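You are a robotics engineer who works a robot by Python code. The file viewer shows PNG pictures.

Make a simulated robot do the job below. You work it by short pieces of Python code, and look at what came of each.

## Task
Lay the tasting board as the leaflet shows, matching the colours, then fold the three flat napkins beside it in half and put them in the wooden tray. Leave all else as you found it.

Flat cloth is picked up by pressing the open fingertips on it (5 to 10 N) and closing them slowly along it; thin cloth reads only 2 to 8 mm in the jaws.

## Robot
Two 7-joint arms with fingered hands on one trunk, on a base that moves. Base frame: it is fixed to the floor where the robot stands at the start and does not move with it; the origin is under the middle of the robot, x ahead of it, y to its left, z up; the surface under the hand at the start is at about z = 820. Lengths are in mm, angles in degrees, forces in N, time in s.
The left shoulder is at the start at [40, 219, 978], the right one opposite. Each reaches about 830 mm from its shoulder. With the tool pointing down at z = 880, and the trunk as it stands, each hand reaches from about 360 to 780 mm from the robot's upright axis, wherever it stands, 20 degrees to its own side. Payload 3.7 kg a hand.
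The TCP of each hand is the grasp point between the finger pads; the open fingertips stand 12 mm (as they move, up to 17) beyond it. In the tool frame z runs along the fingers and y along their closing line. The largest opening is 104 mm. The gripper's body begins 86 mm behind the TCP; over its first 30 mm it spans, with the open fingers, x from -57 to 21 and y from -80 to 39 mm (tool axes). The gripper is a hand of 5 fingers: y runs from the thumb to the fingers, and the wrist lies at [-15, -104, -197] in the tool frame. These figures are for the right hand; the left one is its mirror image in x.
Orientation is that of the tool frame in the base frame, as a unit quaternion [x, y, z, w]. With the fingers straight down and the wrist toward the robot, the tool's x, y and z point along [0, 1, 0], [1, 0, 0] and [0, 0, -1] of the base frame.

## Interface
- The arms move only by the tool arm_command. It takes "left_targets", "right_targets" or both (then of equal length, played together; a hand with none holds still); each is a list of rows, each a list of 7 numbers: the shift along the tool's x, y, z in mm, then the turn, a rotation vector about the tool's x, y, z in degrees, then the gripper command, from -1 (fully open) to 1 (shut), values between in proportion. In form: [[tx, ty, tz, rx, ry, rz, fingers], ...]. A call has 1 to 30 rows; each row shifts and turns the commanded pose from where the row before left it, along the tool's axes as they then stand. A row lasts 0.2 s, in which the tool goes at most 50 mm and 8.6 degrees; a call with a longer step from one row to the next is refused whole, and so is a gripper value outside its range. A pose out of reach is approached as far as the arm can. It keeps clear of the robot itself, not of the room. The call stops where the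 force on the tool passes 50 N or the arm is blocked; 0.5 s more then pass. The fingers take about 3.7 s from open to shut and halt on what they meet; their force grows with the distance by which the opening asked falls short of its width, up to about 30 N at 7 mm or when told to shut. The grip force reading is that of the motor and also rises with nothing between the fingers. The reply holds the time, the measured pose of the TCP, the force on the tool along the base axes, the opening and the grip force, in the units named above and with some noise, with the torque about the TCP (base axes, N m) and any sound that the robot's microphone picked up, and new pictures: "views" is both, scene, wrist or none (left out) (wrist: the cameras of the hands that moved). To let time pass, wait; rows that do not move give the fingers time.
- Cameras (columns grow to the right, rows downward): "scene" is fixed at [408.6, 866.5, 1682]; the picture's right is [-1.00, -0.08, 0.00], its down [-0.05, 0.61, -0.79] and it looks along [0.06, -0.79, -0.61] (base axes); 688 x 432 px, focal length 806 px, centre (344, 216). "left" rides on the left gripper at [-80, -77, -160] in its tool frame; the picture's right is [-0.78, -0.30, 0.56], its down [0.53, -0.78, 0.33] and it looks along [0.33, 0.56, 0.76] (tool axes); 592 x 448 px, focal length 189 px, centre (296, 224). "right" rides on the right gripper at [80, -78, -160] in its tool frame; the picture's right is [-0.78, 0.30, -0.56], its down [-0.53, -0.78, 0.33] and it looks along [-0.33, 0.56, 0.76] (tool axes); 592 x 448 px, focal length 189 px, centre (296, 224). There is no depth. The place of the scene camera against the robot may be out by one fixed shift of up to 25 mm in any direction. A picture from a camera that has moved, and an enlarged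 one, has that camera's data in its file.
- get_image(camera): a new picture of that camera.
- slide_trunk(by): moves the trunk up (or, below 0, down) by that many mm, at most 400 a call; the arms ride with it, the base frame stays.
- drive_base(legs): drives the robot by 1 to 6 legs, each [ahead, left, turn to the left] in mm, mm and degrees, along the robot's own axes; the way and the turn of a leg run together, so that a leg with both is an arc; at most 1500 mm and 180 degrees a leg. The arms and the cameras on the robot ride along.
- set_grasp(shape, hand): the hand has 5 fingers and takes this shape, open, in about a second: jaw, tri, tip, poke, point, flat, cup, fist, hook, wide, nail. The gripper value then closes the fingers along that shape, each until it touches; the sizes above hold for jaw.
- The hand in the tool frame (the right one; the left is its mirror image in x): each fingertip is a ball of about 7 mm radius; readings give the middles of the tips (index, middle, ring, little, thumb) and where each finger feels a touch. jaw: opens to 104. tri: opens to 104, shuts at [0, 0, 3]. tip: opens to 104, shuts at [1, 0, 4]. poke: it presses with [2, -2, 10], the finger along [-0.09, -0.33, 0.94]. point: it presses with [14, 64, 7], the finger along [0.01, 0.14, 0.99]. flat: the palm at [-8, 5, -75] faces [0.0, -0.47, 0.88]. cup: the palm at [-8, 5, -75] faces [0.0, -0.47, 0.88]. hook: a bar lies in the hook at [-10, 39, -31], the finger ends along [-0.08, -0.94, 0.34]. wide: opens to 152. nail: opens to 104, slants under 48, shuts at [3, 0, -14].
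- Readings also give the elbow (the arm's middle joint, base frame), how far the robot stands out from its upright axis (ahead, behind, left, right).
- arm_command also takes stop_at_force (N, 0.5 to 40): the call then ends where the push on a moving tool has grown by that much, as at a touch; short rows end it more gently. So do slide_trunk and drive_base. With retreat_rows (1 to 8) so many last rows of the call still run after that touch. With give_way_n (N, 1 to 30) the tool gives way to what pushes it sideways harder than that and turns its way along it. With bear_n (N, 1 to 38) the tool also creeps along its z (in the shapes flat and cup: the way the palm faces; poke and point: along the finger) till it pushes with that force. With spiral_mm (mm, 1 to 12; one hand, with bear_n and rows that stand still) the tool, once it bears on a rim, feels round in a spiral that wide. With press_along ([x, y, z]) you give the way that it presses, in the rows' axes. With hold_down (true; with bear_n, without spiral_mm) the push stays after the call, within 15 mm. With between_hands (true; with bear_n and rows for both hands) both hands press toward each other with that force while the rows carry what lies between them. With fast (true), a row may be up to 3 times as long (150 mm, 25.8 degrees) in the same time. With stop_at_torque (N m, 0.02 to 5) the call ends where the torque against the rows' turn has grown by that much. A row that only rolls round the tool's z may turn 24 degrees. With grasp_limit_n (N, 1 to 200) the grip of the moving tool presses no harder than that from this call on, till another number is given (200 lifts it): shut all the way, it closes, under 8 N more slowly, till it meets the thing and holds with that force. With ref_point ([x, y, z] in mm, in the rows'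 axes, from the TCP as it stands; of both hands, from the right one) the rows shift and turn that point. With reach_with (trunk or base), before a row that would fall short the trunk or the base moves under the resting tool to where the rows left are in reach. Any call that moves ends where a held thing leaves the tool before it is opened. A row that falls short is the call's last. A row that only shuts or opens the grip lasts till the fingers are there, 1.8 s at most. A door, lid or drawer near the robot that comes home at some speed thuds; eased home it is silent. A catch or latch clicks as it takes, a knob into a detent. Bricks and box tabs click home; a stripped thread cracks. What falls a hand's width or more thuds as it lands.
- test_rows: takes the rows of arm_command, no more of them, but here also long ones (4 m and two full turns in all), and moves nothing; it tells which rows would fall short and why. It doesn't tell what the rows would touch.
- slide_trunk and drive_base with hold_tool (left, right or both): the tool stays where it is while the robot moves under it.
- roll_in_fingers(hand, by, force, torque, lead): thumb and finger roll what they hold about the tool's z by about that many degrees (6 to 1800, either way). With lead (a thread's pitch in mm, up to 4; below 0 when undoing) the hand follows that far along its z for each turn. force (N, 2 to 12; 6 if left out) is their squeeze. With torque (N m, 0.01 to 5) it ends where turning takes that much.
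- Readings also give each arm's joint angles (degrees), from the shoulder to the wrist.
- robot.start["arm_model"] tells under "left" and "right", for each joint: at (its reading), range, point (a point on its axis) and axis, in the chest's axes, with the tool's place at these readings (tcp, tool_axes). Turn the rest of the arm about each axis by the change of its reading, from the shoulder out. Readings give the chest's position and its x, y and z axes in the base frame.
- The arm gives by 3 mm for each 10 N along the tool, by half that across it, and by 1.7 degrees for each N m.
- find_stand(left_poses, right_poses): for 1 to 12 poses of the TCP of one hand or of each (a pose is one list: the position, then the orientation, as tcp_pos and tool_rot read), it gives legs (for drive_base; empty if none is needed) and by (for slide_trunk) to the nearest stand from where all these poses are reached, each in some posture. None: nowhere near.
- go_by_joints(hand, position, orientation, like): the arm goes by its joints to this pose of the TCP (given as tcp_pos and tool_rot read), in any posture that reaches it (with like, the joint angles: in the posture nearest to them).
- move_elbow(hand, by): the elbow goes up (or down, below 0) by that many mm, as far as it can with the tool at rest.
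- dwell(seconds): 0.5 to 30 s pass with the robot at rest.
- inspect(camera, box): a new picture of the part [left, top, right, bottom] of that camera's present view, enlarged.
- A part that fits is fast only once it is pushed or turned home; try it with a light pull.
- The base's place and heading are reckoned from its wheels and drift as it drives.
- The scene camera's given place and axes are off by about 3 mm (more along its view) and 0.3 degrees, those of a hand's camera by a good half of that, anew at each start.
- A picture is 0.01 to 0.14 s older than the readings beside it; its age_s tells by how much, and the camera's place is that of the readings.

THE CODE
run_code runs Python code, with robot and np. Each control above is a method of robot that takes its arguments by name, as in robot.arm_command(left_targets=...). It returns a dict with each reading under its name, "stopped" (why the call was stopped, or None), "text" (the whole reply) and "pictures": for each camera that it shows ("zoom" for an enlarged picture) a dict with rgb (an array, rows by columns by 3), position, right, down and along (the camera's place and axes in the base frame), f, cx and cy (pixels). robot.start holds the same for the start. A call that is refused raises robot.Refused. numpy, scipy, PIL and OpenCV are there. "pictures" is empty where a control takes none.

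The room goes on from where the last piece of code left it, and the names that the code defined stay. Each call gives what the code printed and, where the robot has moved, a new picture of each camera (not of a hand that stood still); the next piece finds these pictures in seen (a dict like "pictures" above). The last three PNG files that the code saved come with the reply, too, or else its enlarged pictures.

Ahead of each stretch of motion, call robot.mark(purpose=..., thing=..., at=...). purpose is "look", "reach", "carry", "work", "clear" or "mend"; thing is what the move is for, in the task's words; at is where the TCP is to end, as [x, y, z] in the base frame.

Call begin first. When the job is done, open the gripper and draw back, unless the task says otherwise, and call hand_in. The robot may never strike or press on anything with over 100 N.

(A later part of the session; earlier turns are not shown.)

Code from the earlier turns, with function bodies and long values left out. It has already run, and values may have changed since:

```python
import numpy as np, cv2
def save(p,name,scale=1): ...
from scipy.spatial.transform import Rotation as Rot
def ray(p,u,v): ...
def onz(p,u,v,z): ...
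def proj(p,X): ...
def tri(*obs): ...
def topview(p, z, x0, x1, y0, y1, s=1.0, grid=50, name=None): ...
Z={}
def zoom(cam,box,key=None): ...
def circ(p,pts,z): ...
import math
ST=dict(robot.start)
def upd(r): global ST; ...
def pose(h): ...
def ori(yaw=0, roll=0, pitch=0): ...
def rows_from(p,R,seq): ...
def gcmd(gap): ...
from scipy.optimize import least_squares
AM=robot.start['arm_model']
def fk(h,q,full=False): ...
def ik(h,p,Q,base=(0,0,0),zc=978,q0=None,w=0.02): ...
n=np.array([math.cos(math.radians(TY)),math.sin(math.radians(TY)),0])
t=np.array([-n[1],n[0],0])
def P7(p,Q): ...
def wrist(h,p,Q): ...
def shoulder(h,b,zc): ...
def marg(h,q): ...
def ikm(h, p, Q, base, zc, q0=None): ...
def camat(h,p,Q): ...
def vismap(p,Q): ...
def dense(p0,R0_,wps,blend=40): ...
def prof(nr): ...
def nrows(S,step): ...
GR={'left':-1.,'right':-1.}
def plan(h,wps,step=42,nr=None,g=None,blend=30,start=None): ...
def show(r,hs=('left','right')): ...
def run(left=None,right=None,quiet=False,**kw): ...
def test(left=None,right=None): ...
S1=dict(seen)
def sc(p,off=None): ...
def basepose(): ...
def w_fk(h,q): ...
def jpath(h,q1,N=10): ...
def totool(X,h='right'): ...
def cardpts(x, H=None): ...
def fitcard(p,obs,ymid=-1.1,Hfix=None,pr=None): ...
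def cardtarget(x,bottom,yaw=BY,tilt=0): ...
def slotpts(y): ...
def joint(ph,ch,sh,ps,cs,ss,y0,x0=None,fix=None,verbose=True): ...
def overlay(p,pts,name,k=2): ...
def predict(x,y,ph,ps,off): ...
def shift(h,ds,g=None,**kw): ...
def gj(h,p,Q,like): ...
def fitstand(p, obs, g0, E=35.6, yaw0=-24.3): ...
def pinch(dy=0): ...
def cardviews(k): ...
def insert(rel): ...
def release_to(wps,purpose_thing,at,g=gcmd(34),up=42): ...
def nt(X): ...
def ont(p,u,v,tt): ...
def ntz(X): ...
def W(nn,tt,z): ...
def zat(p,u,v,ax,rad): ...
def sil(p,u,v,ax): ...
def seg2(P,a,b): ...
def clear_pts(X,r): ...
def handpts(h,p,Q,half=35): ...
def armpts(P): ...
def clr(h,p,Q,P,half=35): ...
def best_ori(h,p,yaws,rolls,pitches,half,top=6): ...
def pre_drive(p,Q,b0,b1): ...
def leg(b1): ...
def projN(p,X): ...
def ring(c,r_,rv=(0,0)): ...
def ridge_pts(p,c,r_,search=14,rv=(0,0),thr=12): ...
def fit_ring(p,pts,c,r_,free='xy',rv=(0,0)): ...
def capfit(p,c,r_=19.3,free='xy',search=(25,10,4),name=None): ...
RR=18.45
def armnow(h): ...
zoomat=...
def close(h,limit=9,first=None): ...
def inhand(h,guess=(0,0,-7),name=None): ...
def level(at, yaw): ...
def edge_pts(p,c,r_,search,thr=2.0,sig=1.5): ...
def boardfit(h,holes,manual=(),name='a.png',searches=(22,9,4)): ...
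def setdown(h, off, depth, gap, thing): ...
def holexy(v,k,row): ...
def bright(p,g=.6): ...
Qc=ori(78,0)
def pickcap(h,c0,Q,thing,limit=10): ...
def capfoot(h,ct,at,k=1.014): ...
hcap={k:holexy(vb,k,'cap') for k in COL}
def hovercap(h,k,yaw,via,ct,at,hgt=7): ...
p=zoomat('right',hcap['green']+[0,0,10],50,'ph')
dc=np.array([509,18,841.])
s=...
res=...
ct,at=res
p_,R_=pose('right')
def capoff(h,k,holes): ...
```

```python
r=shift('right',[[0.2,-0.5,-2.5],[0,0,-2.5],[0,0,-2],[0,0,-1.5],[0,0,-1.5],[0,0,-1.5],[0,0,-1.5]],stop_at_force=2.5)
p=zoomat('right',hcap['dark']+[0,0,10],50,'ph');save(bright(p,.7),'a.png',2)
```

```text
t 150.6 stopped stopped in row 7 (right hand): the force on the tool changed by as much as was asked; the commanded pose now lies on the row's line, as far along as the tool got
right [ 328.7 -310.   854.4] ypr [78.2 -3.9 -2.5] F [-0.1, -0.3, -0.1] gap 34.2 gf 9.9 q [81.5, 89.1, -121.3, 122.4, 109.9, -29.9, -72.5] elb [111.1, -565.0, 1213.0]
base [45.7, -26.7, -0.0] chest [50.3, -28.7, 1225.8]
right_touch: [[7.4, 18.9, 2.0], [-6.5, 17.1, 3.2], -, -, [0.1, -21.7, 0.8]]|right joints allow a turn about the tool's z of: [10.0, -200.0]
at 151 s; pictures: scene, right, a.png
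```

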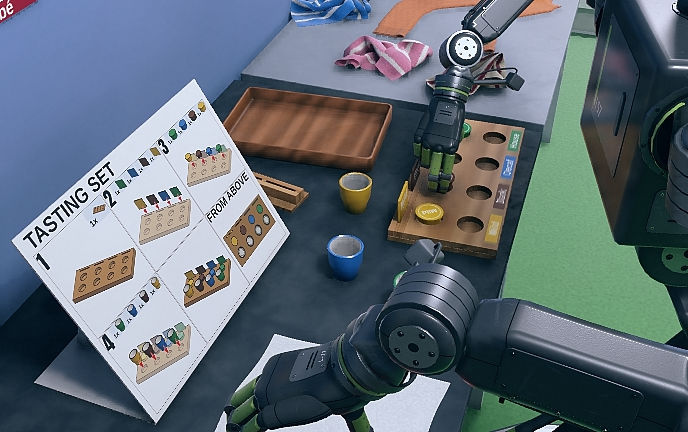

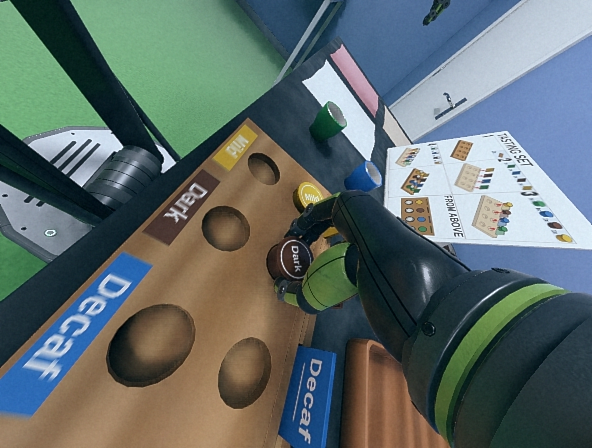

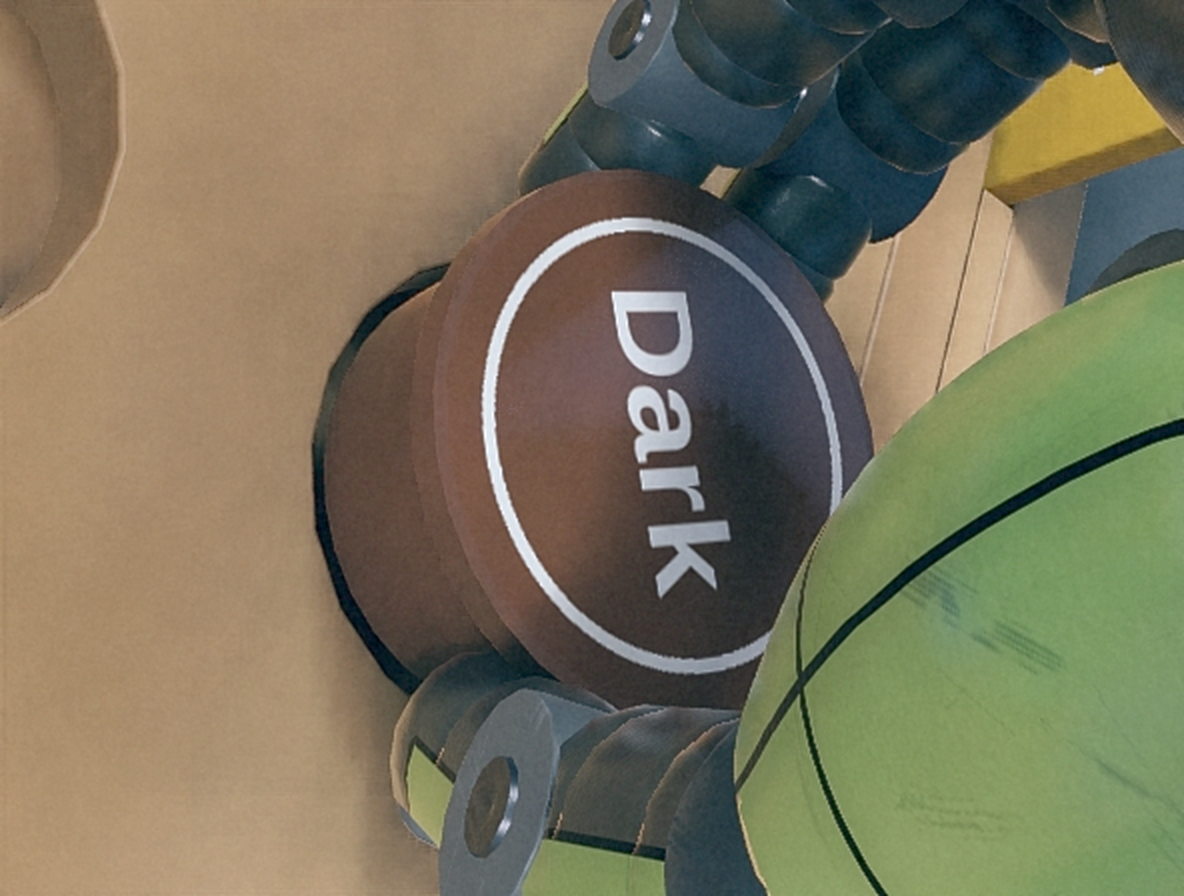

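```python
LEAF=dict(t0=-29,t1=393,dn=0,wall=935)
def tri_dist(P):
    A,B,C=np.array([611,817.]),np.array([795,817.]),np.array([730,1025.])
    d=np.minimum(np.minimum(seg2(P,A,B),seg2(P,B,C)),seg2(P,C,A))
    cr=lambda a,b:(b[0]-a[0])*(P[:,1]-a[1])-(b[1]-a[1])*(P[:,0]-a[0])
    return np.where((cr(A,B)>0)&(cr(B,C)>0)&(cr(C,A)>0),0,d)
def clear_pts(X,r):
    N=X@n-LEAF['dn'];T=X@t;Zz=X[:,2];P=np.c_[N,Zz]
    d1=np.hypot(seg2(P,(611,817),(758,1079)),np.maximum(0,np.maximum(LEAF['t0']-T,T-LEAF['t1'])))-3
    td=tri_dist(P);d2=np.minimum(np.hypot(td,np.maximum(0,np.abs(T-LEAF['t0']-83)-4)),np.hypot(td,np.maximum(0,np.abs(T-LEAF['t1']+83)-4)))
    return dict(leaf=np.min(d1-r),strut=np.min(d2-r),wall=np.min(LEAF['wall']-X@n-r))
def handpts(h,p,Q,half=35):
    m=1 if h=='right' else -1
    L=[((9,half+7,3),8),((-9,half+7,3),8),((0,-half-7,2),8),((9,half+13,-33),10),((-9,half+13,-33),10),((0,-half-16,-30),12),((0,-50,-65),22),
       ((10,28,-70),13),((-10,30,-72),13),((-31,23,-38),10),((-47,20,-48),10),((-42,12,-88),16),((5,12,-95),19),((-18,-20,-115),39),((-15,-50,-145),42),((-15,-75,-170),44),((84,-84,-168),22),((45,-100,-190),14)]
    X=np.array([Q.apply([m*a[0],a[1],a[2]])+p for a,_ in L]);return X,np.array([r_ for _,r_ in L])
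def armpts(P):
    X=[P[5]+(P[3]-P[5])*a for a in np.linspace(0,1,12)]+[P[3]+(P[1]-P[3])*a for a in np.linspace(0,1,8)]
    return np.array(X),np.r_[54,np.full(9,48),58,64,64,np.full(7,56)]
bc=np.array([896,-17.3,837.])
def opt_stand(h,p,roll,bn_max,x0,half=29,zmax=1230):
    rg=np.array(AM[h]['range'])
    def parts(v):
        q=v[:7];b=W(v[7],v[8],0);Rb=Rot.from_euler('z',v[9],degrees=True);tc,A,P=fk(h,q,True);o=np.array([b[0],b[1],v[10]])
        return Rb.apply(tc)+o,Rb*Rot.from_matrix(A),Rb.apply(P)+o,ori(v[11],roll)
    def f(v):
        tc,Rr,P,Q=parts(v);a=clear_pts(*handpts(h,p,Q,half));b_=clear_pts(*armpts(P))
        c=np.array([a['leaf']-10,a['strut']-10,a['wall'],b_['leaf']-15,b_['strut']-15,b_['wall']])
        mid=rg.mean(1);hw=(rg[:,1]-rg[:,0])/2
        return np.r_[tc-p,300*(Rr.inv()*Q).as_rotvec(),3*np.exp(-c/12),3*((v[:7]-mid)/hw)**6,.01*(v[9]+25),.004*(v[8]-300)]
    lo=np.r_[rg[:,0],0,-150,-75,1050,-140];hi=np.r_[rg[:,1],bn_max,560,45,zmax,140]
    s=least_squares(f,np.clip(x0,lo+1,hi-1),bounds=(lo,hi),max_nfev=150);v=s.x;tc,Rr,P,Q=parts(v)
    print('roll',roll,'err',np.linalg.norm(tc-p).round(1),'q',v[:7].round(0),'base n,t,hd,z',v[7:11].round(0),'yaw',v[11].round(0),'elb',ntz(P[3]).round(0),clr(h,p,Q,P,half));return v
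VS={}
for roll in (10,0,-15,-30):
    for bnm in (200,240):
        VS[roll,bnm]=opt_stand('left',bc,roll,bnm,np.r_[85,50,-85,50,-100,50,-60,bnm-5,380,-45,1180,-70])
```

```text
roll 10 err 3.9 q [  66.   62.  -58.   81. -117.   63. -172.] base n,t,hd,z [ 200.  502.  -75. 1050.] yaw -82.0 elb [724. 578. 992.] hand leaf -0 strut 29 wall 11 | arm leaf 1 strut 27 wall 66
roll 10 err 2.1 q [  96.   63. -138.   85. -101.   82.  -40.] base n,t,hd,z [ 240.  248.  -75. 1230.] yaw 41.0 elb [ 769.  322. 1230.] hand leaf 61 strut 85 wall -4 | arm leaf 7 strut 61 wall 49
roll 0 err 0.4 q [  62.   62.  -50.   78. -111.   64. -172.] base n,t,hd,z [ 200.  498.  -75. 1050.] yaw -78.0 elb [722. 576. 983.] hand leaf 11 strut 40 wall 3 | arm leaf 14 strut 46 wall 44
roll 0 err 0.3 q [  94.   63. -136.   82.  -94.   12. -163.] base n,t,hd,z [ 240.  444.  -75. 1230.] yaw -84.0 elb [ 769.  521. 1227.] hand leaf 16 strut 31 wall 3 | arm leaf 16 strut 62 wall 32
roll -15 err 0.3 q [  53.   58.  -39.   80. -122.   66. -140.] base n,t,hd,z [ 200.  511.  -75. 1053.] yaw -51.0 elb [715. 589. 959.] hand leaf 24 strut 57 wall 0 | arm leaf 18 strut 39 wall 54
roll -15 err 0.2 q [  45.   59.  -32.   93. -129.   73. -129.] base n,t,hd,z [ 240.  492.  -74. 1050.] yaw -48.0 elb [747. 594. 939.] hand leaf 23 strut 53 wall 3 | arm leaf 24 strut 31 wall 61
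roll -30 err 0.1 q [  54.   62.  -49.   84. -122.   52. -116.] base n,t,hd,z [ 200.  508.  -72. 1059.] yaw -37.0 elb [712. 626. 974.] hand leaf 36 strut 48 wall 6 | arm leaf 26 strut 32 wall 63
roll -30 err 0.1 q [  59.   53.  -62.   86. -128.   49. -108.] base n,t,hd,z [ 240.  490.  -63. 1099.] yaw -37.0 elb [ 732.  635. 1000.] hand leaf 36 strut 48 wall 6 | arm leaf 27 strut 32 wall 63
at 151 s; pictures: none, as the robot has not moved
```

```python
def opt_stand(h,p,roll,bn_max,x0,half=29,hd=(-50,0),zc=1224,pitch=0,yawb=(-140,0),tb=(-150,560)):
    rg=np.array(AM[h]['range'])
    def parts(v):
        q=v[:7];b=W(v[7],v[8],0);Rb=Rot.from_euler('z',v[9],degrees=True);tc,A,P=fk(h,q,True);o=np.array([b[0],b[1],zc])
        return Rb.apply(tc)+o,Rb*Rot.from_matrix(A),Rb.apply(P)+o,ori(v[10],roll,pitch)
    def f(v):
        tc,Rr,P,Q=parts(v);a=clear_pts(*handpts(h,p,Q,half));b_=clear_pts(*armpts(P))
        c=np.array([a['leaf']-10,a['strut']-10,a['wall'],b_['leaf']-15,b_['strut']-15,b_['wall']])
        mid=rg.mean(1);hw=(rg[:,1]-rg[:,0])/2
        return np.r_[tc-p,300*(Rr.inv()*Q).as_rotvec(),3*np.exp(-c/12),3*((v[:7]-mid)/hw)**6,.002*(v[8]-x0[8])]
    lo=np.r_[rg[:,0],0,tb[0],hd[0],yawb[0]];hi=np.r_[rg[:,1],bn_max,tb[1],hd[1],yawb[1]]
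    s=least_squares(f,np.clip(x0,lo+1,hi-1),bounds=(lo,hi),max_nfev=150);v=s.x;tc,Rr,P,Q=parts(v)
    print('roll',roll,'err',np.linalg.norm(tc-p).round(1),'q',v[:7].round(0),'base n,t,hd',v[7:10].round(0),'yaw',v[10].round(0),'elb',ntz(P[3]).round(0),clr(h,p,Q,P,half));return v
for roll in (0,-15,-30):
    for hd,bnm in (((-45,0),235),((-55,0),220),((-30,0),260)):
        VS[roll,hd[0]]=opt_stand('left',bc,roll,bnm,np.r_[75,50,-95,60,-110,40,-120,bnm-5,420,-40,-60],hd=hd)
for bb in [(330,330,-45)]:
    print(robot.find_stand(left_poses=[P7(bc,ori(-45,-25))])['text'])
```

```text
roll 0 err 26.4 q [  63.   34.  -80.   64. -112.   36. -171.] base n,t,hd [233. 392. -45.] yaw -70.0 elb [ 672.  578. 1103.] hand leaf 8 strut 46 wall 4 | arm leaf -9 strut 41 wall 55
roll 0 err 21.0 q [  61.   40.  -77.   64. -111.   36. -172.] base n,t,hd [220. 438. -55.] yaw -73.0 elb [ 688.  581. 1106.] hand leaf 9 strut 45 wall 3 | arm leaf -7 strut 45 wall 51
roll 0 err 50.4 q [  71.   22.  -97.   61. -108.   27. -163.] base n,t,hd [244. 360. -30.] yaw -62.0 elb [ 641.  586. 1124.] hand leaf 6 strut 51 wall 6 | arm leaf -12 strut 34 wall 75
roll -15 err 8.7 q [  61.   31.  -74.   57. -100.   37. -172.] base n,t,hd [235. 394. -45.] yaw -61.0 elb [ 670.  565. 1093.] hand leaf 27 strut 58 wall -6 | arm leaf -2 strut 61 wall 33
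roll -15 err 4.6 q [  57.   39.  -68.   59. -101.   39. -172.] base n,t,hd [220. 423. -55.] yaw -63.0 elb [ 682.  566. 1092.] hand leaf 29 strut 57 wall -7 | arm leaf 1 strut 63 wall 29
roll -15 err 21.0 q [  66.   22.  -87.   59.  -99.   33. -165.] base n,t,hd [260. 336. -30.] yaw -54.0 elb [ 648.  566. 1105.] hand leaf 24 strut 58 wall -1 | arm leaf -7 strut 49 wall 49
roll -30 err 1.1 q [  58.   31.  -74.   58. -103.   30. -149.] base n,t,hd [235. 411. -45.] yaw -44.0 elb [ 664.  585. 1081.] hand leaf 41 strut 59 wall -2 | arm leaf 11 strut 50 wall 46
roll -30 err 0.6 q [  54.   39.  -67.   60. -108.   30. -144.] base n,t,hd [220. 450. -55.] yaw -44.0 elb [ 676.  593. 1079.] hand leaf 41 strut 59 wall -2 | arm leaf 14 strut 50 wall 45
roll -30 err 3.7 q [  63.   17.  -80.   50.  -87.   31. -168.] base n,t,hd [260. 361. -30.] yaw -46.0 elb [ 642.  563. 1085.] hand leaf 43 strut 60 wall -4 | arm leaf 4 strut 57 wall 40
legs: [[150.0, 75.0, 0.0], [0.0, 0.0, -60.0]]
by: -100.0
at 151 s; pictures: scene
```

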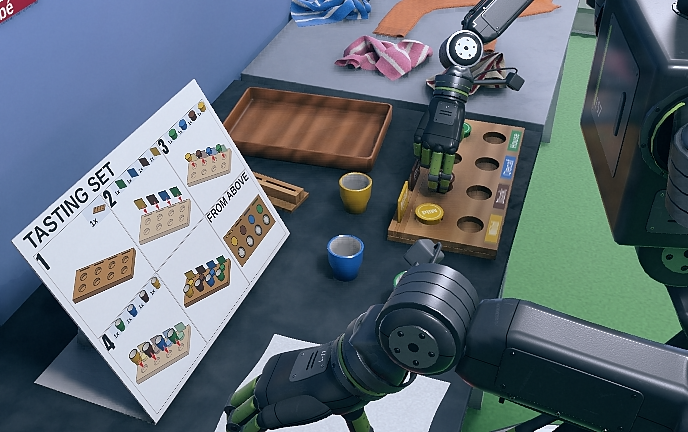

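```python
for roll,pitch in ((-30,0),(-30,-6),(-38,0),(-45,0)):
    for hd,bnm,zc in (((-50,0),225,1224),((-55,0),200,1160),((-60,0),180,1125)):
        print(pitch,zc,end=' ');VS[roll,pitch,zc]=opt_stand('left',bc,roll,bnm,np.r_[58,35,-70,60,-105,30,-140,bnm-5,440,-45,-40],hd=hd,zc=zc,pitch=pitch)
p=robot.get_image(camera='right')['pictures']['right']
pl=zoom('left',[380,250,592,448],'lz')
```

```text
0 1224 roll -30 err 0.9 q [  57.   36.  -72.   59. -102.   29. -149.] base n,t,hd [225. 423. -50.] yaw -45.0 elb [ 670.  587. 1084.] hand leaf 42 strut 59 wall -3 | arm leaf 13 strut 51 wall 44
0 1160 roll -30 err 0.5 q [  59.   40.  -62.   63. -110.   39. -141.] base n,t,hd [200. 454. -55.] yaw -43.0 elb [ 665.  598. 1035.] hand leaf 40 strut 58 wall -1 | arm leaf 16 strut 47 wall 49
0 1125 roll -30 err 0.4 q [  59.   45.  -56.   64. -111.   43. -140.] base n,t,hd [180. 470. -60.] yaw -42.0 elb [ 661.  598. 1011.] hand leaf 40 strut 58 wall 0 | arm leaf 17 strut 45 wall 50
-6 1224 roll -30 err 0.5 q [  57.   35.  -74.   59. -105.   23. -149.] base n,t,hd [225. 440. -50.] yaw -49.0 elb [ 668.  597. 1080.] hand leaf 35 strut 43 wall 0 | arm leaf 16 strut 45 wall 53
-6 1160 roll -30 err 0.3 q [  59.   40.  -67.   64. -112.   31. -140.] base n,t,hd [200. 467. -55.] yaw -47.0 elb [ 666.  610. 1037.] hand leaf 33 strut 43 wall 2 | arm leaf 19 strut 41 wall 58
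-6 1125 roll -30 err 0.3 q [  60.   45.  -62.   65. -112.   36. -139.] base n,t,hd [180. 484. -60.] yaw -47.0 elb [ 663.  612. 1015.] hand leaf 33 strut 43 wall 3 | arm leaf 20 strut 39 wall 59
0 1224 roll -38 err 0.3 q [  57.   35.  -75.   59. -104.   21. -136.] base n,t,hd [225. 440. -50.] yaw -38.0 elb [ 668.  601. 1079.] hand leaf 47 strut 54 wall 3 | arm leaf 20 strut 46 wall 54
0 1160 roll -38 err 0.1 q [  59.   40.  -68.   63. -111.   30. -128.] base n,t,hd [200. 471. -55.] yaw -36.0 elb [ 666.  615. 1037.] hand leaf 46 strut 52 wall 4 | arm leaf 24 strut 43 wall 58
0 1125 roll -38 err 0.1 q [  60.   45.  -63.   65. -111.   34. -126.] base n,t,hd [180. 488. -60.] yaw -36.0 elb [ 663.  618. 1015.] hand leaf 45 strut 50 wall 4 | arm leaf 25 strut 41 wall 60
0 1224 roll -45 err 0.1 q [  56.   35.  -77.   59. -108.   14. -124.] base n,t,hd [223. 450. -50.] yaw -32.0 elb [ 663.  611. 1074.] hand leaf 50 strut 47 wall 5 | arm leaf 26 strut 42 wall 65
0 1160 roll -45 err 0.0 q [  59.   40.  -71.   64. -108.   22. -124.] base n,t,hd [199. 452. -52.] yaw -32.0 elb [ 655.  621. 1033.] hand leaf 50 strut 47 wall 5 | arm leaf 31 strut 42 wall 65
0 1125 roll -45 err 0.1 q [  60.   44.  -67.   65. -103.   27. -130.] base n,t,hd [177. 437. -53.] yaw -32.0 elb [ 641.  616. 1011.] hand leaf 50 strut 47 wall 5 | arm leaf 29 strut 42 wall 65
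at 151 s; pictures: 316_zoom.png
```

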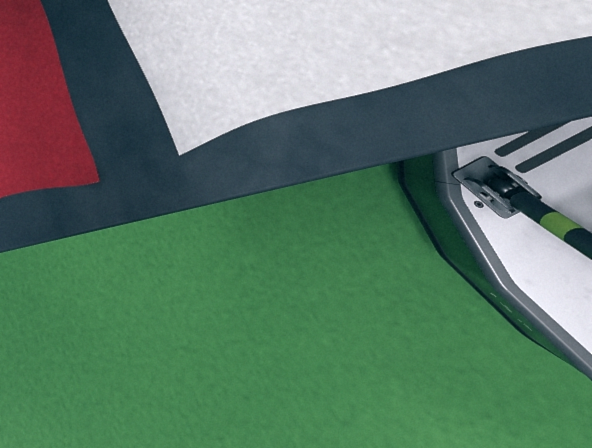

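```python
def swivel_family(h,p,Q,base,zc,q0,dzs):
    Rb=Rot.from_euler('z',base[2],degrees=True);o=np.array([base[0],base[1],zc]);rg=np.array(AM[h]['range']);out=[]
    for ez in dzs:
        def f(q):
            tc,A,P=fk(h,q,True)
            return np.r_[Rb.apply(tc)+o-p,300*((Rb*Rot.from_matrix(A)).inv()*Q).as_rotvec(),.05*(P[3][2]+zc-ez)]
        s=least_squares(f,np.clip(q0,rg[:,0]+1,rg[:,1]-1),bounds=(rg[:,0],rg[:,1]));P=Rb.apply(fk(h,s.x,True)[2])+o
        out.append((s.x,np.linalg.norm(f(s.x)[:6]),P))
    return out
bL=W(225,440,0);bL=(bL[0],bL[1],-50);print(bL)
Qb=ori(-42,-33,-4);q0=np.array([57,35,-74,59,-105,23,-145.])
pb=bc+[0,0,-2]-n*3
for q,e,P in swivel_family('left',pb,Qb,bL,1224,q0,(1020,1050,1080,1110,1140,1180,1220)):print(round(e,1),q.round(0),ntz(P[3]).round(0),clr('left',pb,Qb,P,29))
print('path')
for nn,tt,zz in [(810,520,930),(835,450,900),(850,380,880),(858,310,872),(864,260,868),(868,211,866)]:
    q,e,P=swivel_family('left',W(nn,tt,zz),Qb,bL,1224,q0,(1080+(zz-835)*.5,))[0];print((nn,tt,zz),round(e,1),q.round(0),ntz(P[3]).round(0),clr('left',W(nn,tt,zz),Qb,P,29))
```

```text
(np.float64(329.28873999188676), np.float64(368.50227368980455), -50)
0.0 [  42.   28.  -41.   62. -127.   36. -147.] [ 628.  590. 1020.] hand leaf 35 strut 44 wall 7 | arm leaf 8 strut 35 wall 65
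0.0 [  49.   33.  -59.   62. -121.   29. -138.] [ 651.  601. 1050.] hand leaf 35 strut 44 wall 7 | arm leaf 11 strut 35 wall 65
0.0 [  57.   35.  -76.   62. -116.   22. -130.] [ 668.  603. 1080.] hand leaf 35 strut 44 wall 7 | arm leaf 11 strut 35 wall 65
0.0 [  65.   36.  -92.   62. -114.   15. -120.] [ 682.  597. 1110.] hand leaf 35 strut 44 wall 7 | arm leaf 10 strut 35 wall 65
0.0 [  73.   35. -110.   62. -117.    9. -104.] [ 691.  584. 1140.] hand leaf 35 strut 44 wall 7 | arm leaf 6 strut 35 wall 65
0.1 [  81.   32. -126.   62. -164.    3.  -45.] [ 696.  564. 1167.] hand leaf 35 strut 44 wall 7 | arm leaf 1 strut 35 wall 65
0.2 [  81.   32. -126.   62. -164.    3.  -45.] [ 696.  564. 1168.] hand leaf 35 strut 44 wall 7 | arm leaf 1 strut 35 wall 65
path
(810, 520, 930) 0.2 [ 122.   96. -147.  104.  -70.   19. -171.] [ 562.  860. 1199.] hand leaf 157 strut 190 wall 66 | arm leaf 227 strut 314 wall 123
(835, 450, 900) 0.0 [  10.   70.  -25.   97.  -98.   30. -153.] [ 587.  816. 1113.] hand leaf 92 strut 137 wall 41 | arm leaf 160 strut 245 wall 98
(850, 380, 880) 0.0 [  35.   63.  -52.   90. -108.   27. -141.] [ 627.  764. 1102.] hand leaf 26 strut 81 wall 26 | arm leaf 98 strut 179 wall 83
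(858, 310, 872) 0.0 [  49.   54.  -67.   83. -116.   26. -130.] [ 656.  707. 1098.] hand leaf 8 strut 37 wall 18 | arm leaf 45 strut 115 wall 75
(864, 260, 868) 0.0 [  55.   46.  -73.   75. -118.   26. -126.] [ 669.  661. 1096.] hand leaf 15 strut 40 wall 12 | arm leaf 23 strut 74 wall 69
(868, 211, 866) 0.0 [  60.   38.  -76.   67. -118.   25. -125.] [ 675.  613. 1095.] hand leaf 19 strut 52 wall 8 | arm leaf 4 strut 42 wall 65
at 151 s; pictures: none, as the robot has not moved
```

```python
def leg(b1):
    b0=ST['robot x, y, heading'];dth=math.radians(b1[2]-b0[2])
    d=Rot.from_euler('z',-b0[2],degrees=True).apply([b1[0]-b0[0],b1[1]-b0[1],0])[:2]
    if abs(dth)>1e-4:
        V=np.array([[math.sin(dth),-(1-math.cos(dth))],[1-math.cos(dth),math.sin(dth)]])/dth;d=np.linalg.solve(V,d)
    return [float(d[0]),float(d[1]),float(b1[2]-b0[2])]
robot.mark(purpose='clear',thing='dark capsule',at=[340,-330,1000])
r=shift('right',[[0,0,0.5],[0,0,0]],g=gcmd(58))
p_,R_=pose('right')
sR=plan('right',[(p_+[0,0,50],R_),((350,-340,1000),ori(65))],g=gcmd(70),nr=6,blend=15)
sL=plan('left',[((440,370,985),ori(0,-22))],nr=6,g=gcmd(58))
if 'every row' in test(left=sL,right=sR)['text']:
    r=run(left=sL,right=sR)
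    r=upd(robot.set_grasp(shape='tri',hand='left'));print(r['left_finger_gap'],r['left_fingertips'])
    zoomat('scene',hcap['dark']+[0,0,10],70,'ps')
b0=ST['robot x, y, heading'];lg=leg(bL);print(lg)
for a in np.linspace(0,1,6):
    th=math.radians(lg[2]*a)+1e-9;V=np.array([[math.sin(th),-(1-math.cos(th))],[1-math.cos(th),math.sin(th)]])/th
    d=V@np.array(lg[:2])*a;bb=np.array([b0[0]+d[0],b0[1]+d[1],0]);Rr=Rot.from_euler('z',lg[2]*a,degrees=True)
    print(nt(bb),round(lg[2]*a),[ntz(Rr.apply(pose(h)[0]-[b0[0],b0[1],0])+bb).round() for h in('left','right')])
```

```text
t 152.1 stopped None
right [ 329.4 -310.5  854.7] ypr [78.2 -3.9 -2.5] F [0.1, 0.0, -0.1] gap 57.4 gf 0.1 q [81.6, 89.1, -121.2, 122.2, 110.2, -30.1, -72.8] elb [111.1, -565.0, 1213.0]
base [45.7, -26.7, -0.0] chest [50.2, -28.6, 1225.8]
right joints allow a turn about the tool's z of: [20.0, -200.0]
TEST every row is in reach
left fingertips at the last pose, as now bent (base frame): [[498.0, 364.0, 984.0], [499.0, 380.0, 977.0], [500.0, 397.0, 974.0], [497.0, 418.0, 986.0], [381.0, 370.0, 982.0]]
right fingertips at the last pose, as now bent (base frame): [[356.0, -304.0, 996.0], [373.0, -312.0, 996.0], [369.0, -358.0, 1056.0], [378.0, -363.0, 1062.0], [333.0, -374.0, 997.0]]
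t 154.4 stopped None
left [440.2 370.9 984.3] ypr [  0.1 -21.9  -0.1] F [-0.4, -0.5, 0.0] gap 56.8 gf 0.1 q [74.4, 99.9, -89.0, 113.4, -79.2, 35.0, -167.2] elb [55.1, 505.9, 1236.0]
right [ 348.6 -339.7  999.8] ypr [64.8 -0.1 -0.4] F [0.1, -0.1, -0.2] gap 67.9 gf 0.1 q [91.8, 101.0, -98.1, 129.1, 111.2, -56.3, -45.2] elb [49.8, -562.9, 1222.1]
base [45.7, -26.7, -0.0] chest [49.8, -28.7, 1225.8]
left joints allow a turn about the tool's z of: [0.0, -350.0]|right joints allow a turn about the tool's z of: [40.0, -180.0]
98.0 [[-9.0, 58.5, 3.2], [9.6, 59.0, 4.4], [25.1, -8.5, -51.0], [36.2, -9.6, -56.1], [1.1, -58.9, 1.5]]
[92.91947138652611, 493.5366795483257, -50.0]
[ 51. -14.] 0 [array([332., 470., 984.]), array([ 424., -240., 1000.])]
[53. 86.] -10 [array([413., 515., 984.]), array([ 380., -201., 1000.])]
[ 72. 185.] -20 [array([501., 544., 984.]), array([ 345., -155., 1000.])]
[108. 278.] -30 [array([593., 558., 984.]), array([ 317., -104., 1000.])]
[159. 364.] -40 [array([686., 555., 984.]), array([ 299.,  -49., 1000.])]
[225. 440.] -50 [array([777., 536., 984.]), array([ 291.,    9., 1000.])]
at 155 s; pictures: scene, right, left, 321_zoom.png
```

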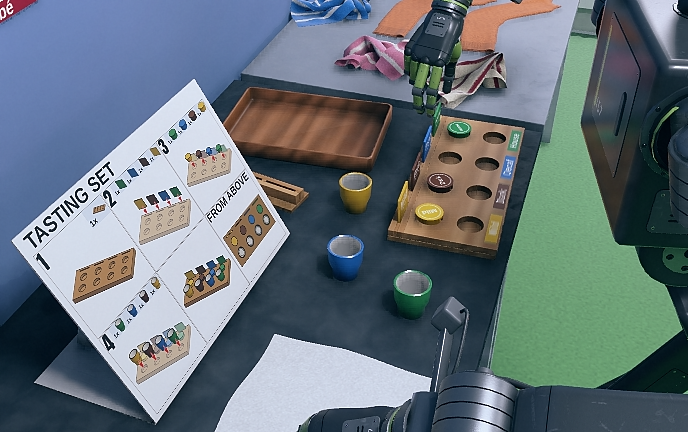

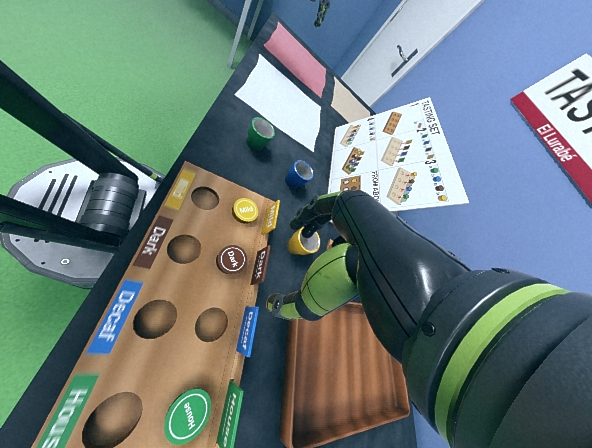

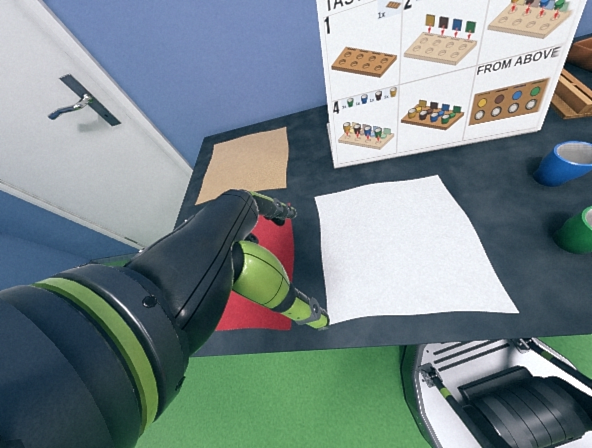

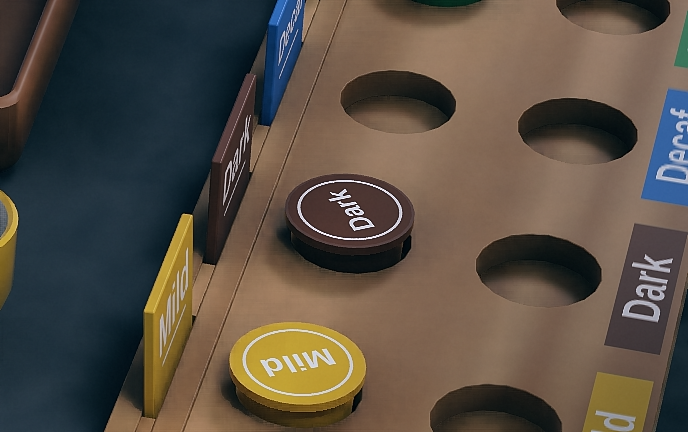

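```python
S8=dict(seen)
p=zoom('right',[195,0,295,85],'lg')
p2=zoom('right',[0,130,180,310],'bs')
p3=zoom('left',[380,320,592,448],'bl')
```

```text
at 155 s; pictures: 323_zoom.png, 324_zoom.png, 325_zoom.png
```

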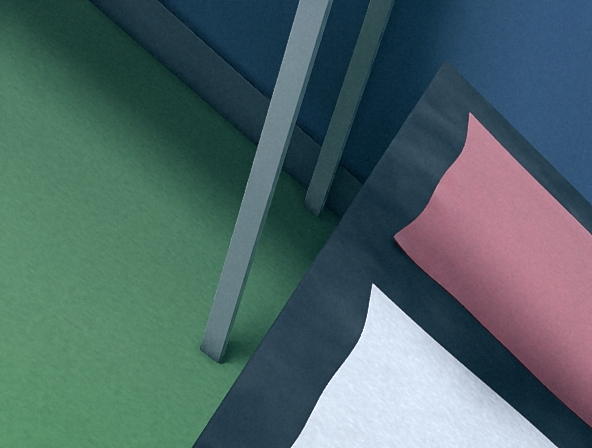

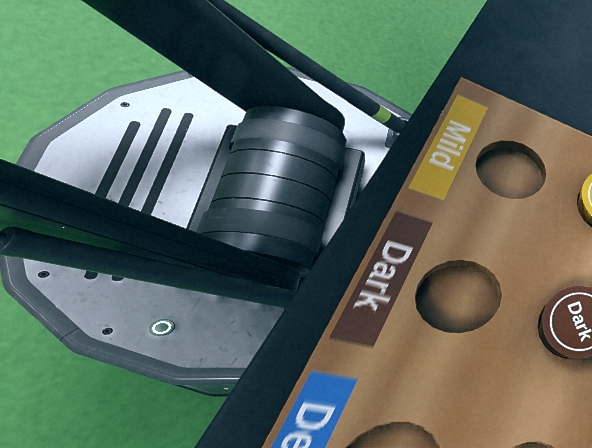

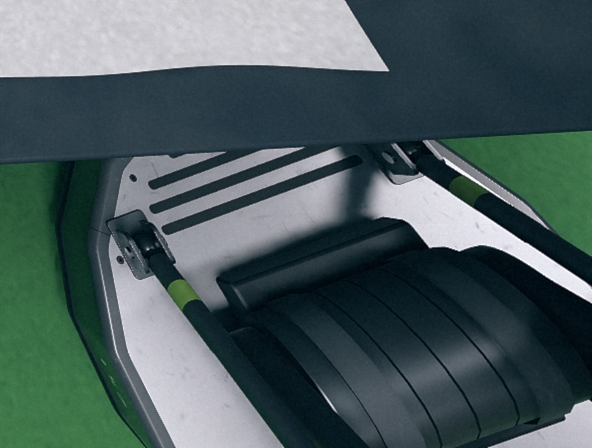

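```python
print('rack',ntz(onz(Z['lg'],211,357,0)),ntz(onz(Z['lg'],313,213,0)),'table corner',ntz(onz(Z['lg'],447,64,815)), 'room wall',ntz(onz(Z['lg'],90,0,0)))
b0=np.array(ST['robot x, y, heading'][:2]+[0])
for z in (250,300,350):
    print(z,[(onz(Z['bs'],u,v,z)-b0)[:2].round() for u,v in[(0,262),(20,150),(100,88),(180,70),(290,68),(410,108),(70,350),(210,392)]],[(onz(Z['bl'],u,v,z)-b0)[:2].round() for u,v in[(57,225),(72,315),(120,445),(75,160),(555,235)]])
print(tri((Z['bs'],385,114),(Z['bl'],184,295))[0]-b0)
print('right leg',ntz(np.array([160,-514,0])),ntz(np.array([191,-516,0])),'right corner',ntz(onz(S1['right'],232,393,815)))
```

```text
rack [  31.3 1660.8    0. ] [  31.6 2307.7    0. ] table corner [256.4 805.8 815. ] room wall [-433.  2360.6    0. ]
250 [array([-208., -126.]), array([-237.,   17.]), array([-203.,  126.]), array([-142.,  182.]), array([-31., 234.]), array([136., 216.]), array([-129., -225.]), array([  -2., -275.])] [array([182., 246.]), array([101., 278.]), array([ -4., 292.]), array([237., 185.]), array([  32., -239.])]
300 [array([-186., -138.]), array([-213.,   -3.]), array([-181.,  100.]), array([-124.,  153.]), array([-19., 202.]), array([139., 185.]), array([-111., -232.]), array([   9., -279.])] [array([189., 254.]), array([113., 284.]), array([ 13., 297.]), array([241., 196.]), array([  48., -205.])]
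350 [array([-164., -150.]), array([-189.,  -23.]), array([-159.,   73.]), array([-105.,  124.]), array([ -6., 170.]), array([143., 153.]), array([ -93., -239.]), array([  20., -284.])] [array([197., 261.]), array([125., 290.]), array([ 31., 302.]), array([246., 207.]), array([  63., -171.])]
[103.5 161.7 301.5]
right leg [ 285.2 -456.6    0. ] [ 315.7 -450.6    0. ] right corner [ 257.  -528.3  815. ]
at 155 s; pictures: none, as the robot has not moved
```

```python
def leg(b1,c=37):
    b0=ST['robot x, y, heading'];dth=math.radians(b1[2]-b0[2])
    d=Rot.from_euler('z',-b0[2],degrees=True).apply([b1[0]-b0[0],b1[1]-b0[1],0])[:2]
    d=d-np.array([c*(1-math.cos(dth)),-c*math.sin(dth)])
    if abs(dth)>1e-4:
        V=np.array([[math.sin(dth),-(1-math.cos(dth))],[1-math.cos(dth),math.sin(dth)]])/dth;d=np.linalg.solve(V,d)
    return [float(d[0]),float(d[1]),float(b1[2]-b0[2])]
GR['left']=-1.
bL=W(228,430,0);bL=(bL[0],bL[1],-50)
robot.mark(purpose='reach',thing='blue capsule',at=list(map(float,bc)))
r=upd(robot.drive_base(legs=[leg(bL)]));show(r);print(nt(np.array(r['robot x, y, heading'])))
```

```text
t 158.9 stopped None
left [884.2 287.3 984.3] ypr [-50.5 -21.8  -0.1] F [-0.8, 0.0, -0.1] gap 98.0 gf 0.0 q [74.4, 99.9, -89.0, 113.5, -79.2, 35.0, -167.2] elb [744.0, 671.1, 1235.9]
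right [ 276.4  -92.3 1000.1] ypr [14.1 -0.1 -0.4] F [0.0, 0.1, 0.0] gap 67.9 gf 0.1 q [91.9, 100.9, -98.0, 129.0, 111.3, -56.4, -45.2] elb [-86.2, -3.1, 1222.2]
base [330.6, 334.4, -50.6] chest [327.7, 336.0, 1225.8]
[235. 407.]
at 159 s; pictures: scene, right, left
```

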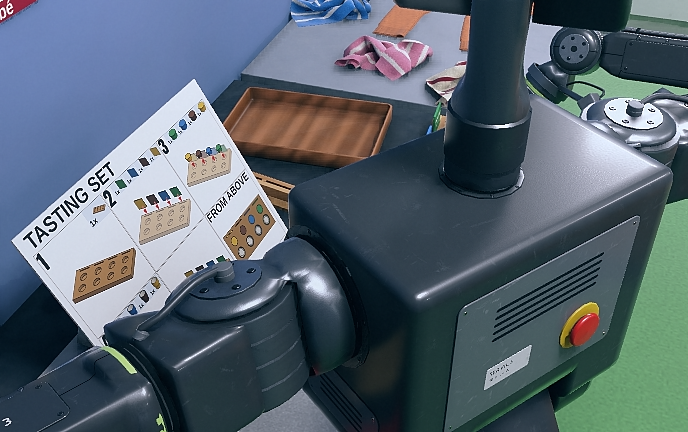

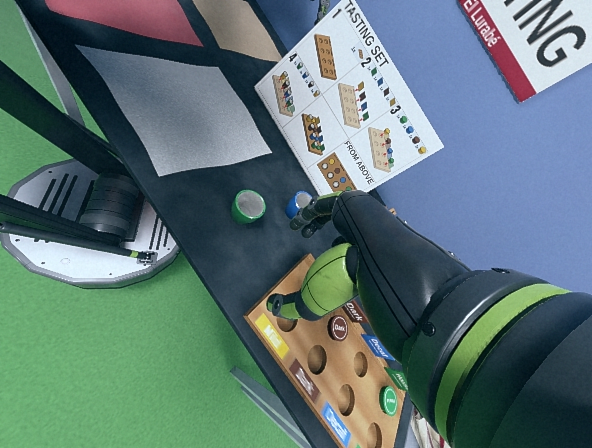

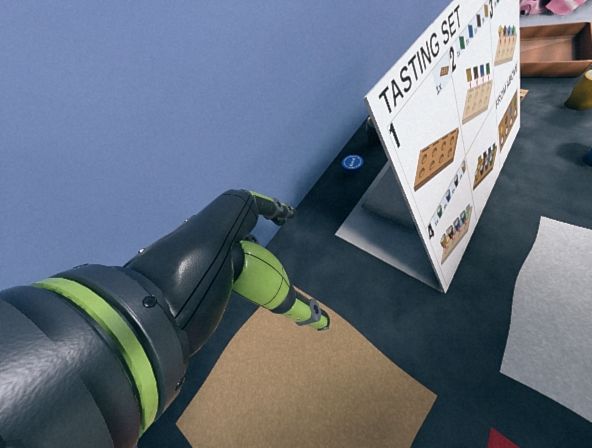

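```python
def leg(b1,c=0):
    b0=ST['robot x, y, heading'];dth=math.radians(b1[2]-b0[2])
    d=Rot.from_euler('z',-b0[2],degrees=True).apply([b1[0]-b0[0],b1[1]-b0[1],0])[:2]
    if abs(dth)>1e-4:
        V=np.array([[math.sin(dth),-(1-math.cos(dth))],[1-math.cos(dth),math.sin(dth)]])/dth;d=np.linalg.solve(V,d)
    return [float(d[0]),float(d[1]),float(b1[2]-b0[2])]
S9=dict(seen)
p=zoom('left',[305,90,425,200],'e1');save(bright(p,.7),'a.png',2)
p=zoom('left',[260,170,470,310],'e2');save(bright(p,.7),'b.png',2)
c,_,_=capfit(Z['e1'],onz(S9['left'],352,162,839),RR,'xyz')
```

```text
ring [898.2  -8.9 842.6] 18.45 [0 0] n 90 err 0.12 nt [871. 219.]
at 162 s; pictures: a.png, b.png
```

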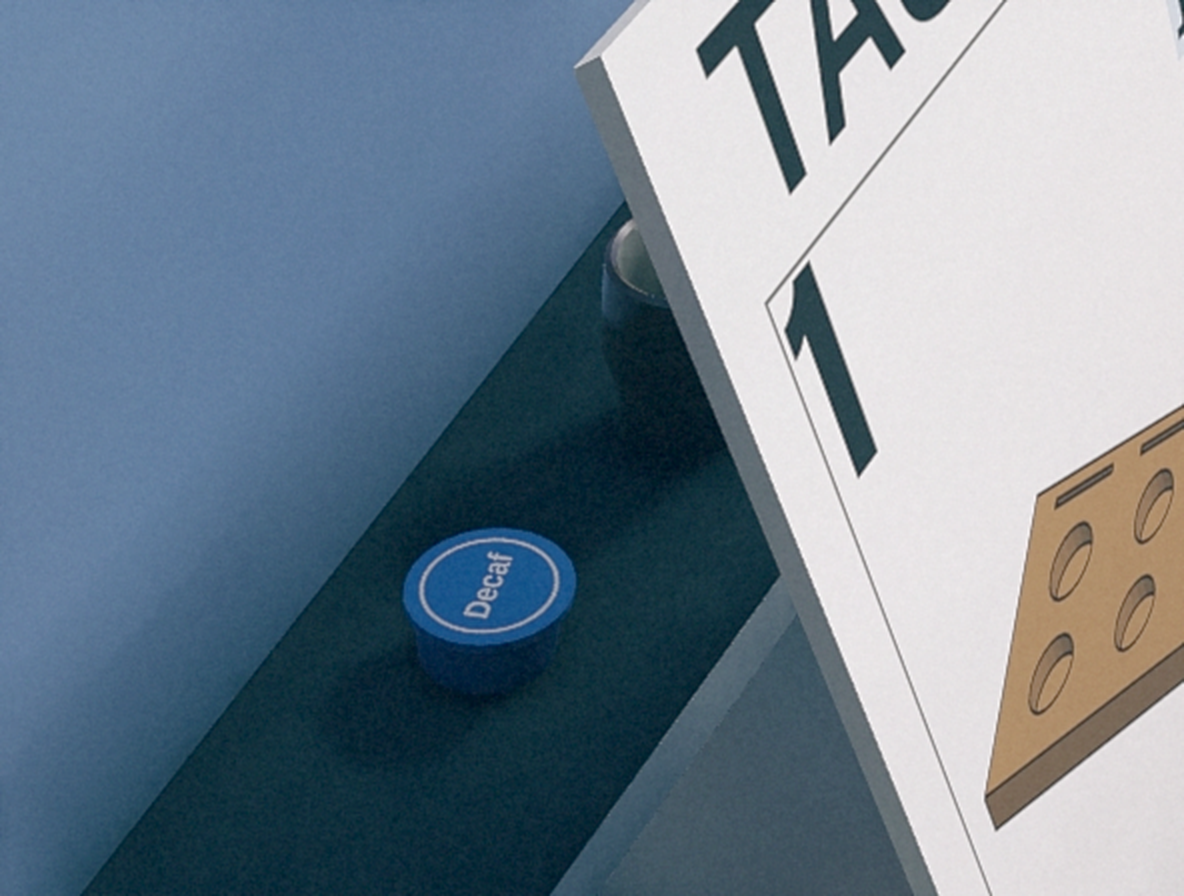

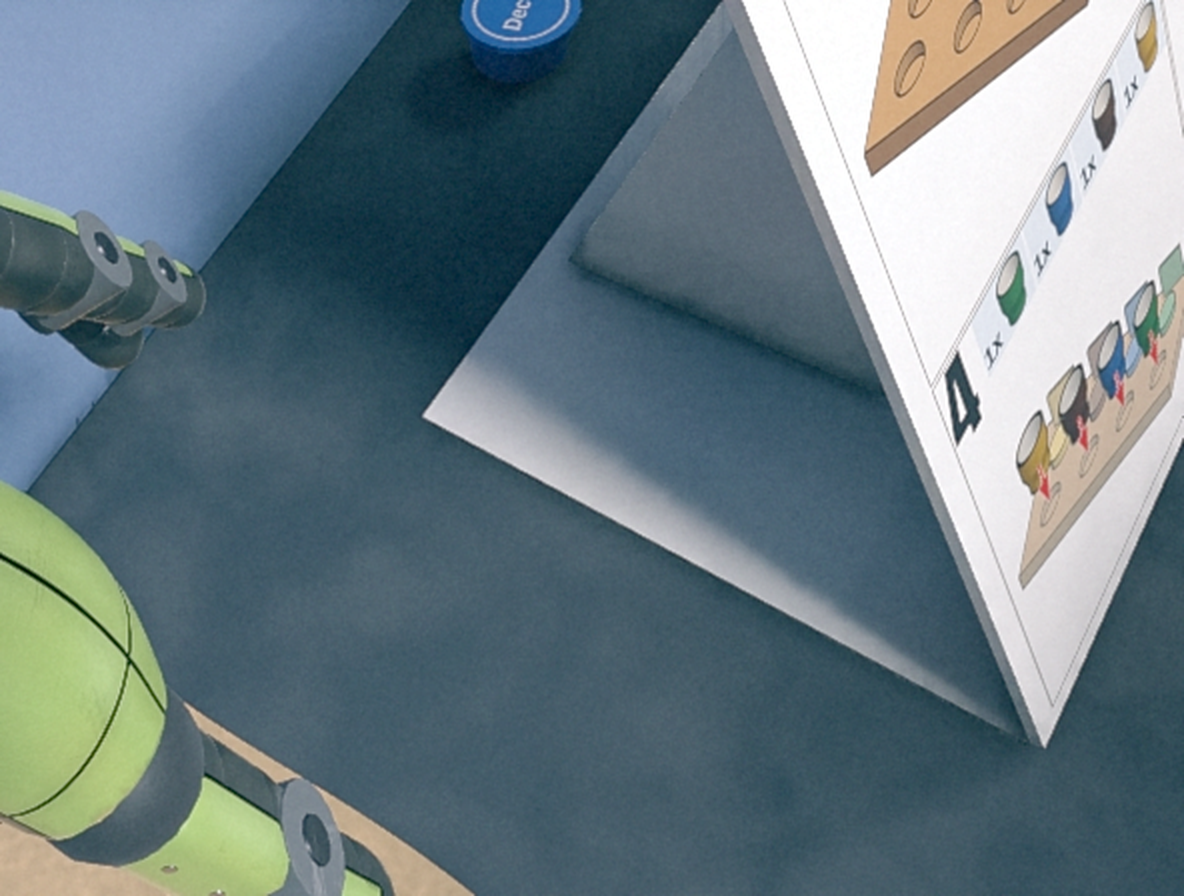

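```python
for z in (815,819):
    print(z,'wall',[ntz(onz(Z['e1'],u/2,v/2,z)).round() for u,v in[(82,894),(624,202)]],ntz(onz(Z['e2'],14,246,z)).round(),'plate',ntz(onz(Z['e2'],211.5,208,z+3)).round(),'strut',ntz(onz(Z['e2'],285,130,z+3)).round(),'leaf foot',ntz(onz(Z['e2'],522,373,z+2)).round(),'cap',nt(onz(Z['e1'],245,292,z+23)))
for tt in (393,398):print(ont(Z['e1'],288,34,tt),ont(Z['e1'],300,28,tt))
for zz in (1079,1084):print(ntz(onz(Z['e1'],288,34,zz)))
b,zc=basepose()
pe=W(838,440,895);Qb=ori(-42,-33,-4)
fam=swivel_family('left',pe,Qb,b,zc,np.array([30,65,-45,92,-105,28,-145.]),(1060,1090,1120))
for q,e,P in fam:print(round(e,1),q.round(0),ntz(P[3]).round(0))
q1=fam[1][0];q0=np.array(ST['left_joint angles'])
for a in np.linspace(0,1,7):
    p,R,P=w_fk('left',q0+(q1-q0)*a);print(ntz(p).round(),clr('left',p,R,P,50))
```

```text
815 wall [array([931., 348., 815.]), array([934.,   0., 815.])] [930. 491. 815.] plate [817. 391. 818.] strut [803. 308. 818.] leaf foot [623. 397. 817.] cap [873. 214.]
819 wall [array([929., 350., 819.]), array([931.,   6., 819.])] [927. 491. 819.] plate [816. 393. 822.] strut [802. 311. 822.] leaf foot [624. 398. 821.] cap [871. 218.]
[ 774.8  393.  1080.6] [ 772.6  393.  1081.8]
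[ 772.5  398.  1083.4] [ 770.4  398.  1084.6]
[ 776.1  390.2 1079. ]
[ 772.   399.1 1084. ]
0.0 [  -6.   59.    1.   98. -102.   42. -162.] [ 558.  781. 1060.]
0.0 [  -5.   65.   -6.   98.  -97.   35. -160.] [ 571.  791. 1090.]
0.0 [  -2.   72.  -15.   98.  -93.   28. -159.] [ 584.  797. 1120.]
[783. 504. 985.] hand leaf 109 strut 160 wall 79 | arm leaf 200 strut 296 wall 132
[798. 476. 982.] hand leaf 91 strut 140 wall 67 | arm leaf 172 strut 270 wall 116
[806. 444. 975.] hand leaf 78 strut 119 wall 59 | arm leaf 143 strut 243 wall 105
[811. 418. 962.] hand leaf 71 strut 104 wall 54 | arm leaf 121 strut 220 wall 99
[816. 405. 945.] hand leaf 63 strut 100 wall 47 | arm leaf 111 strut 208 wall 95
[825. 410. 923.] hand leaf 60 strut 109 wall 36 | arm leaf 120 strut 211 wall 94
[835. 441. 895.] hand leaf 83 strut 136 wall 24 | arm leaf 152 strut 236 wall 98
at 162 s; pictures: none, as the robot has not moved
```

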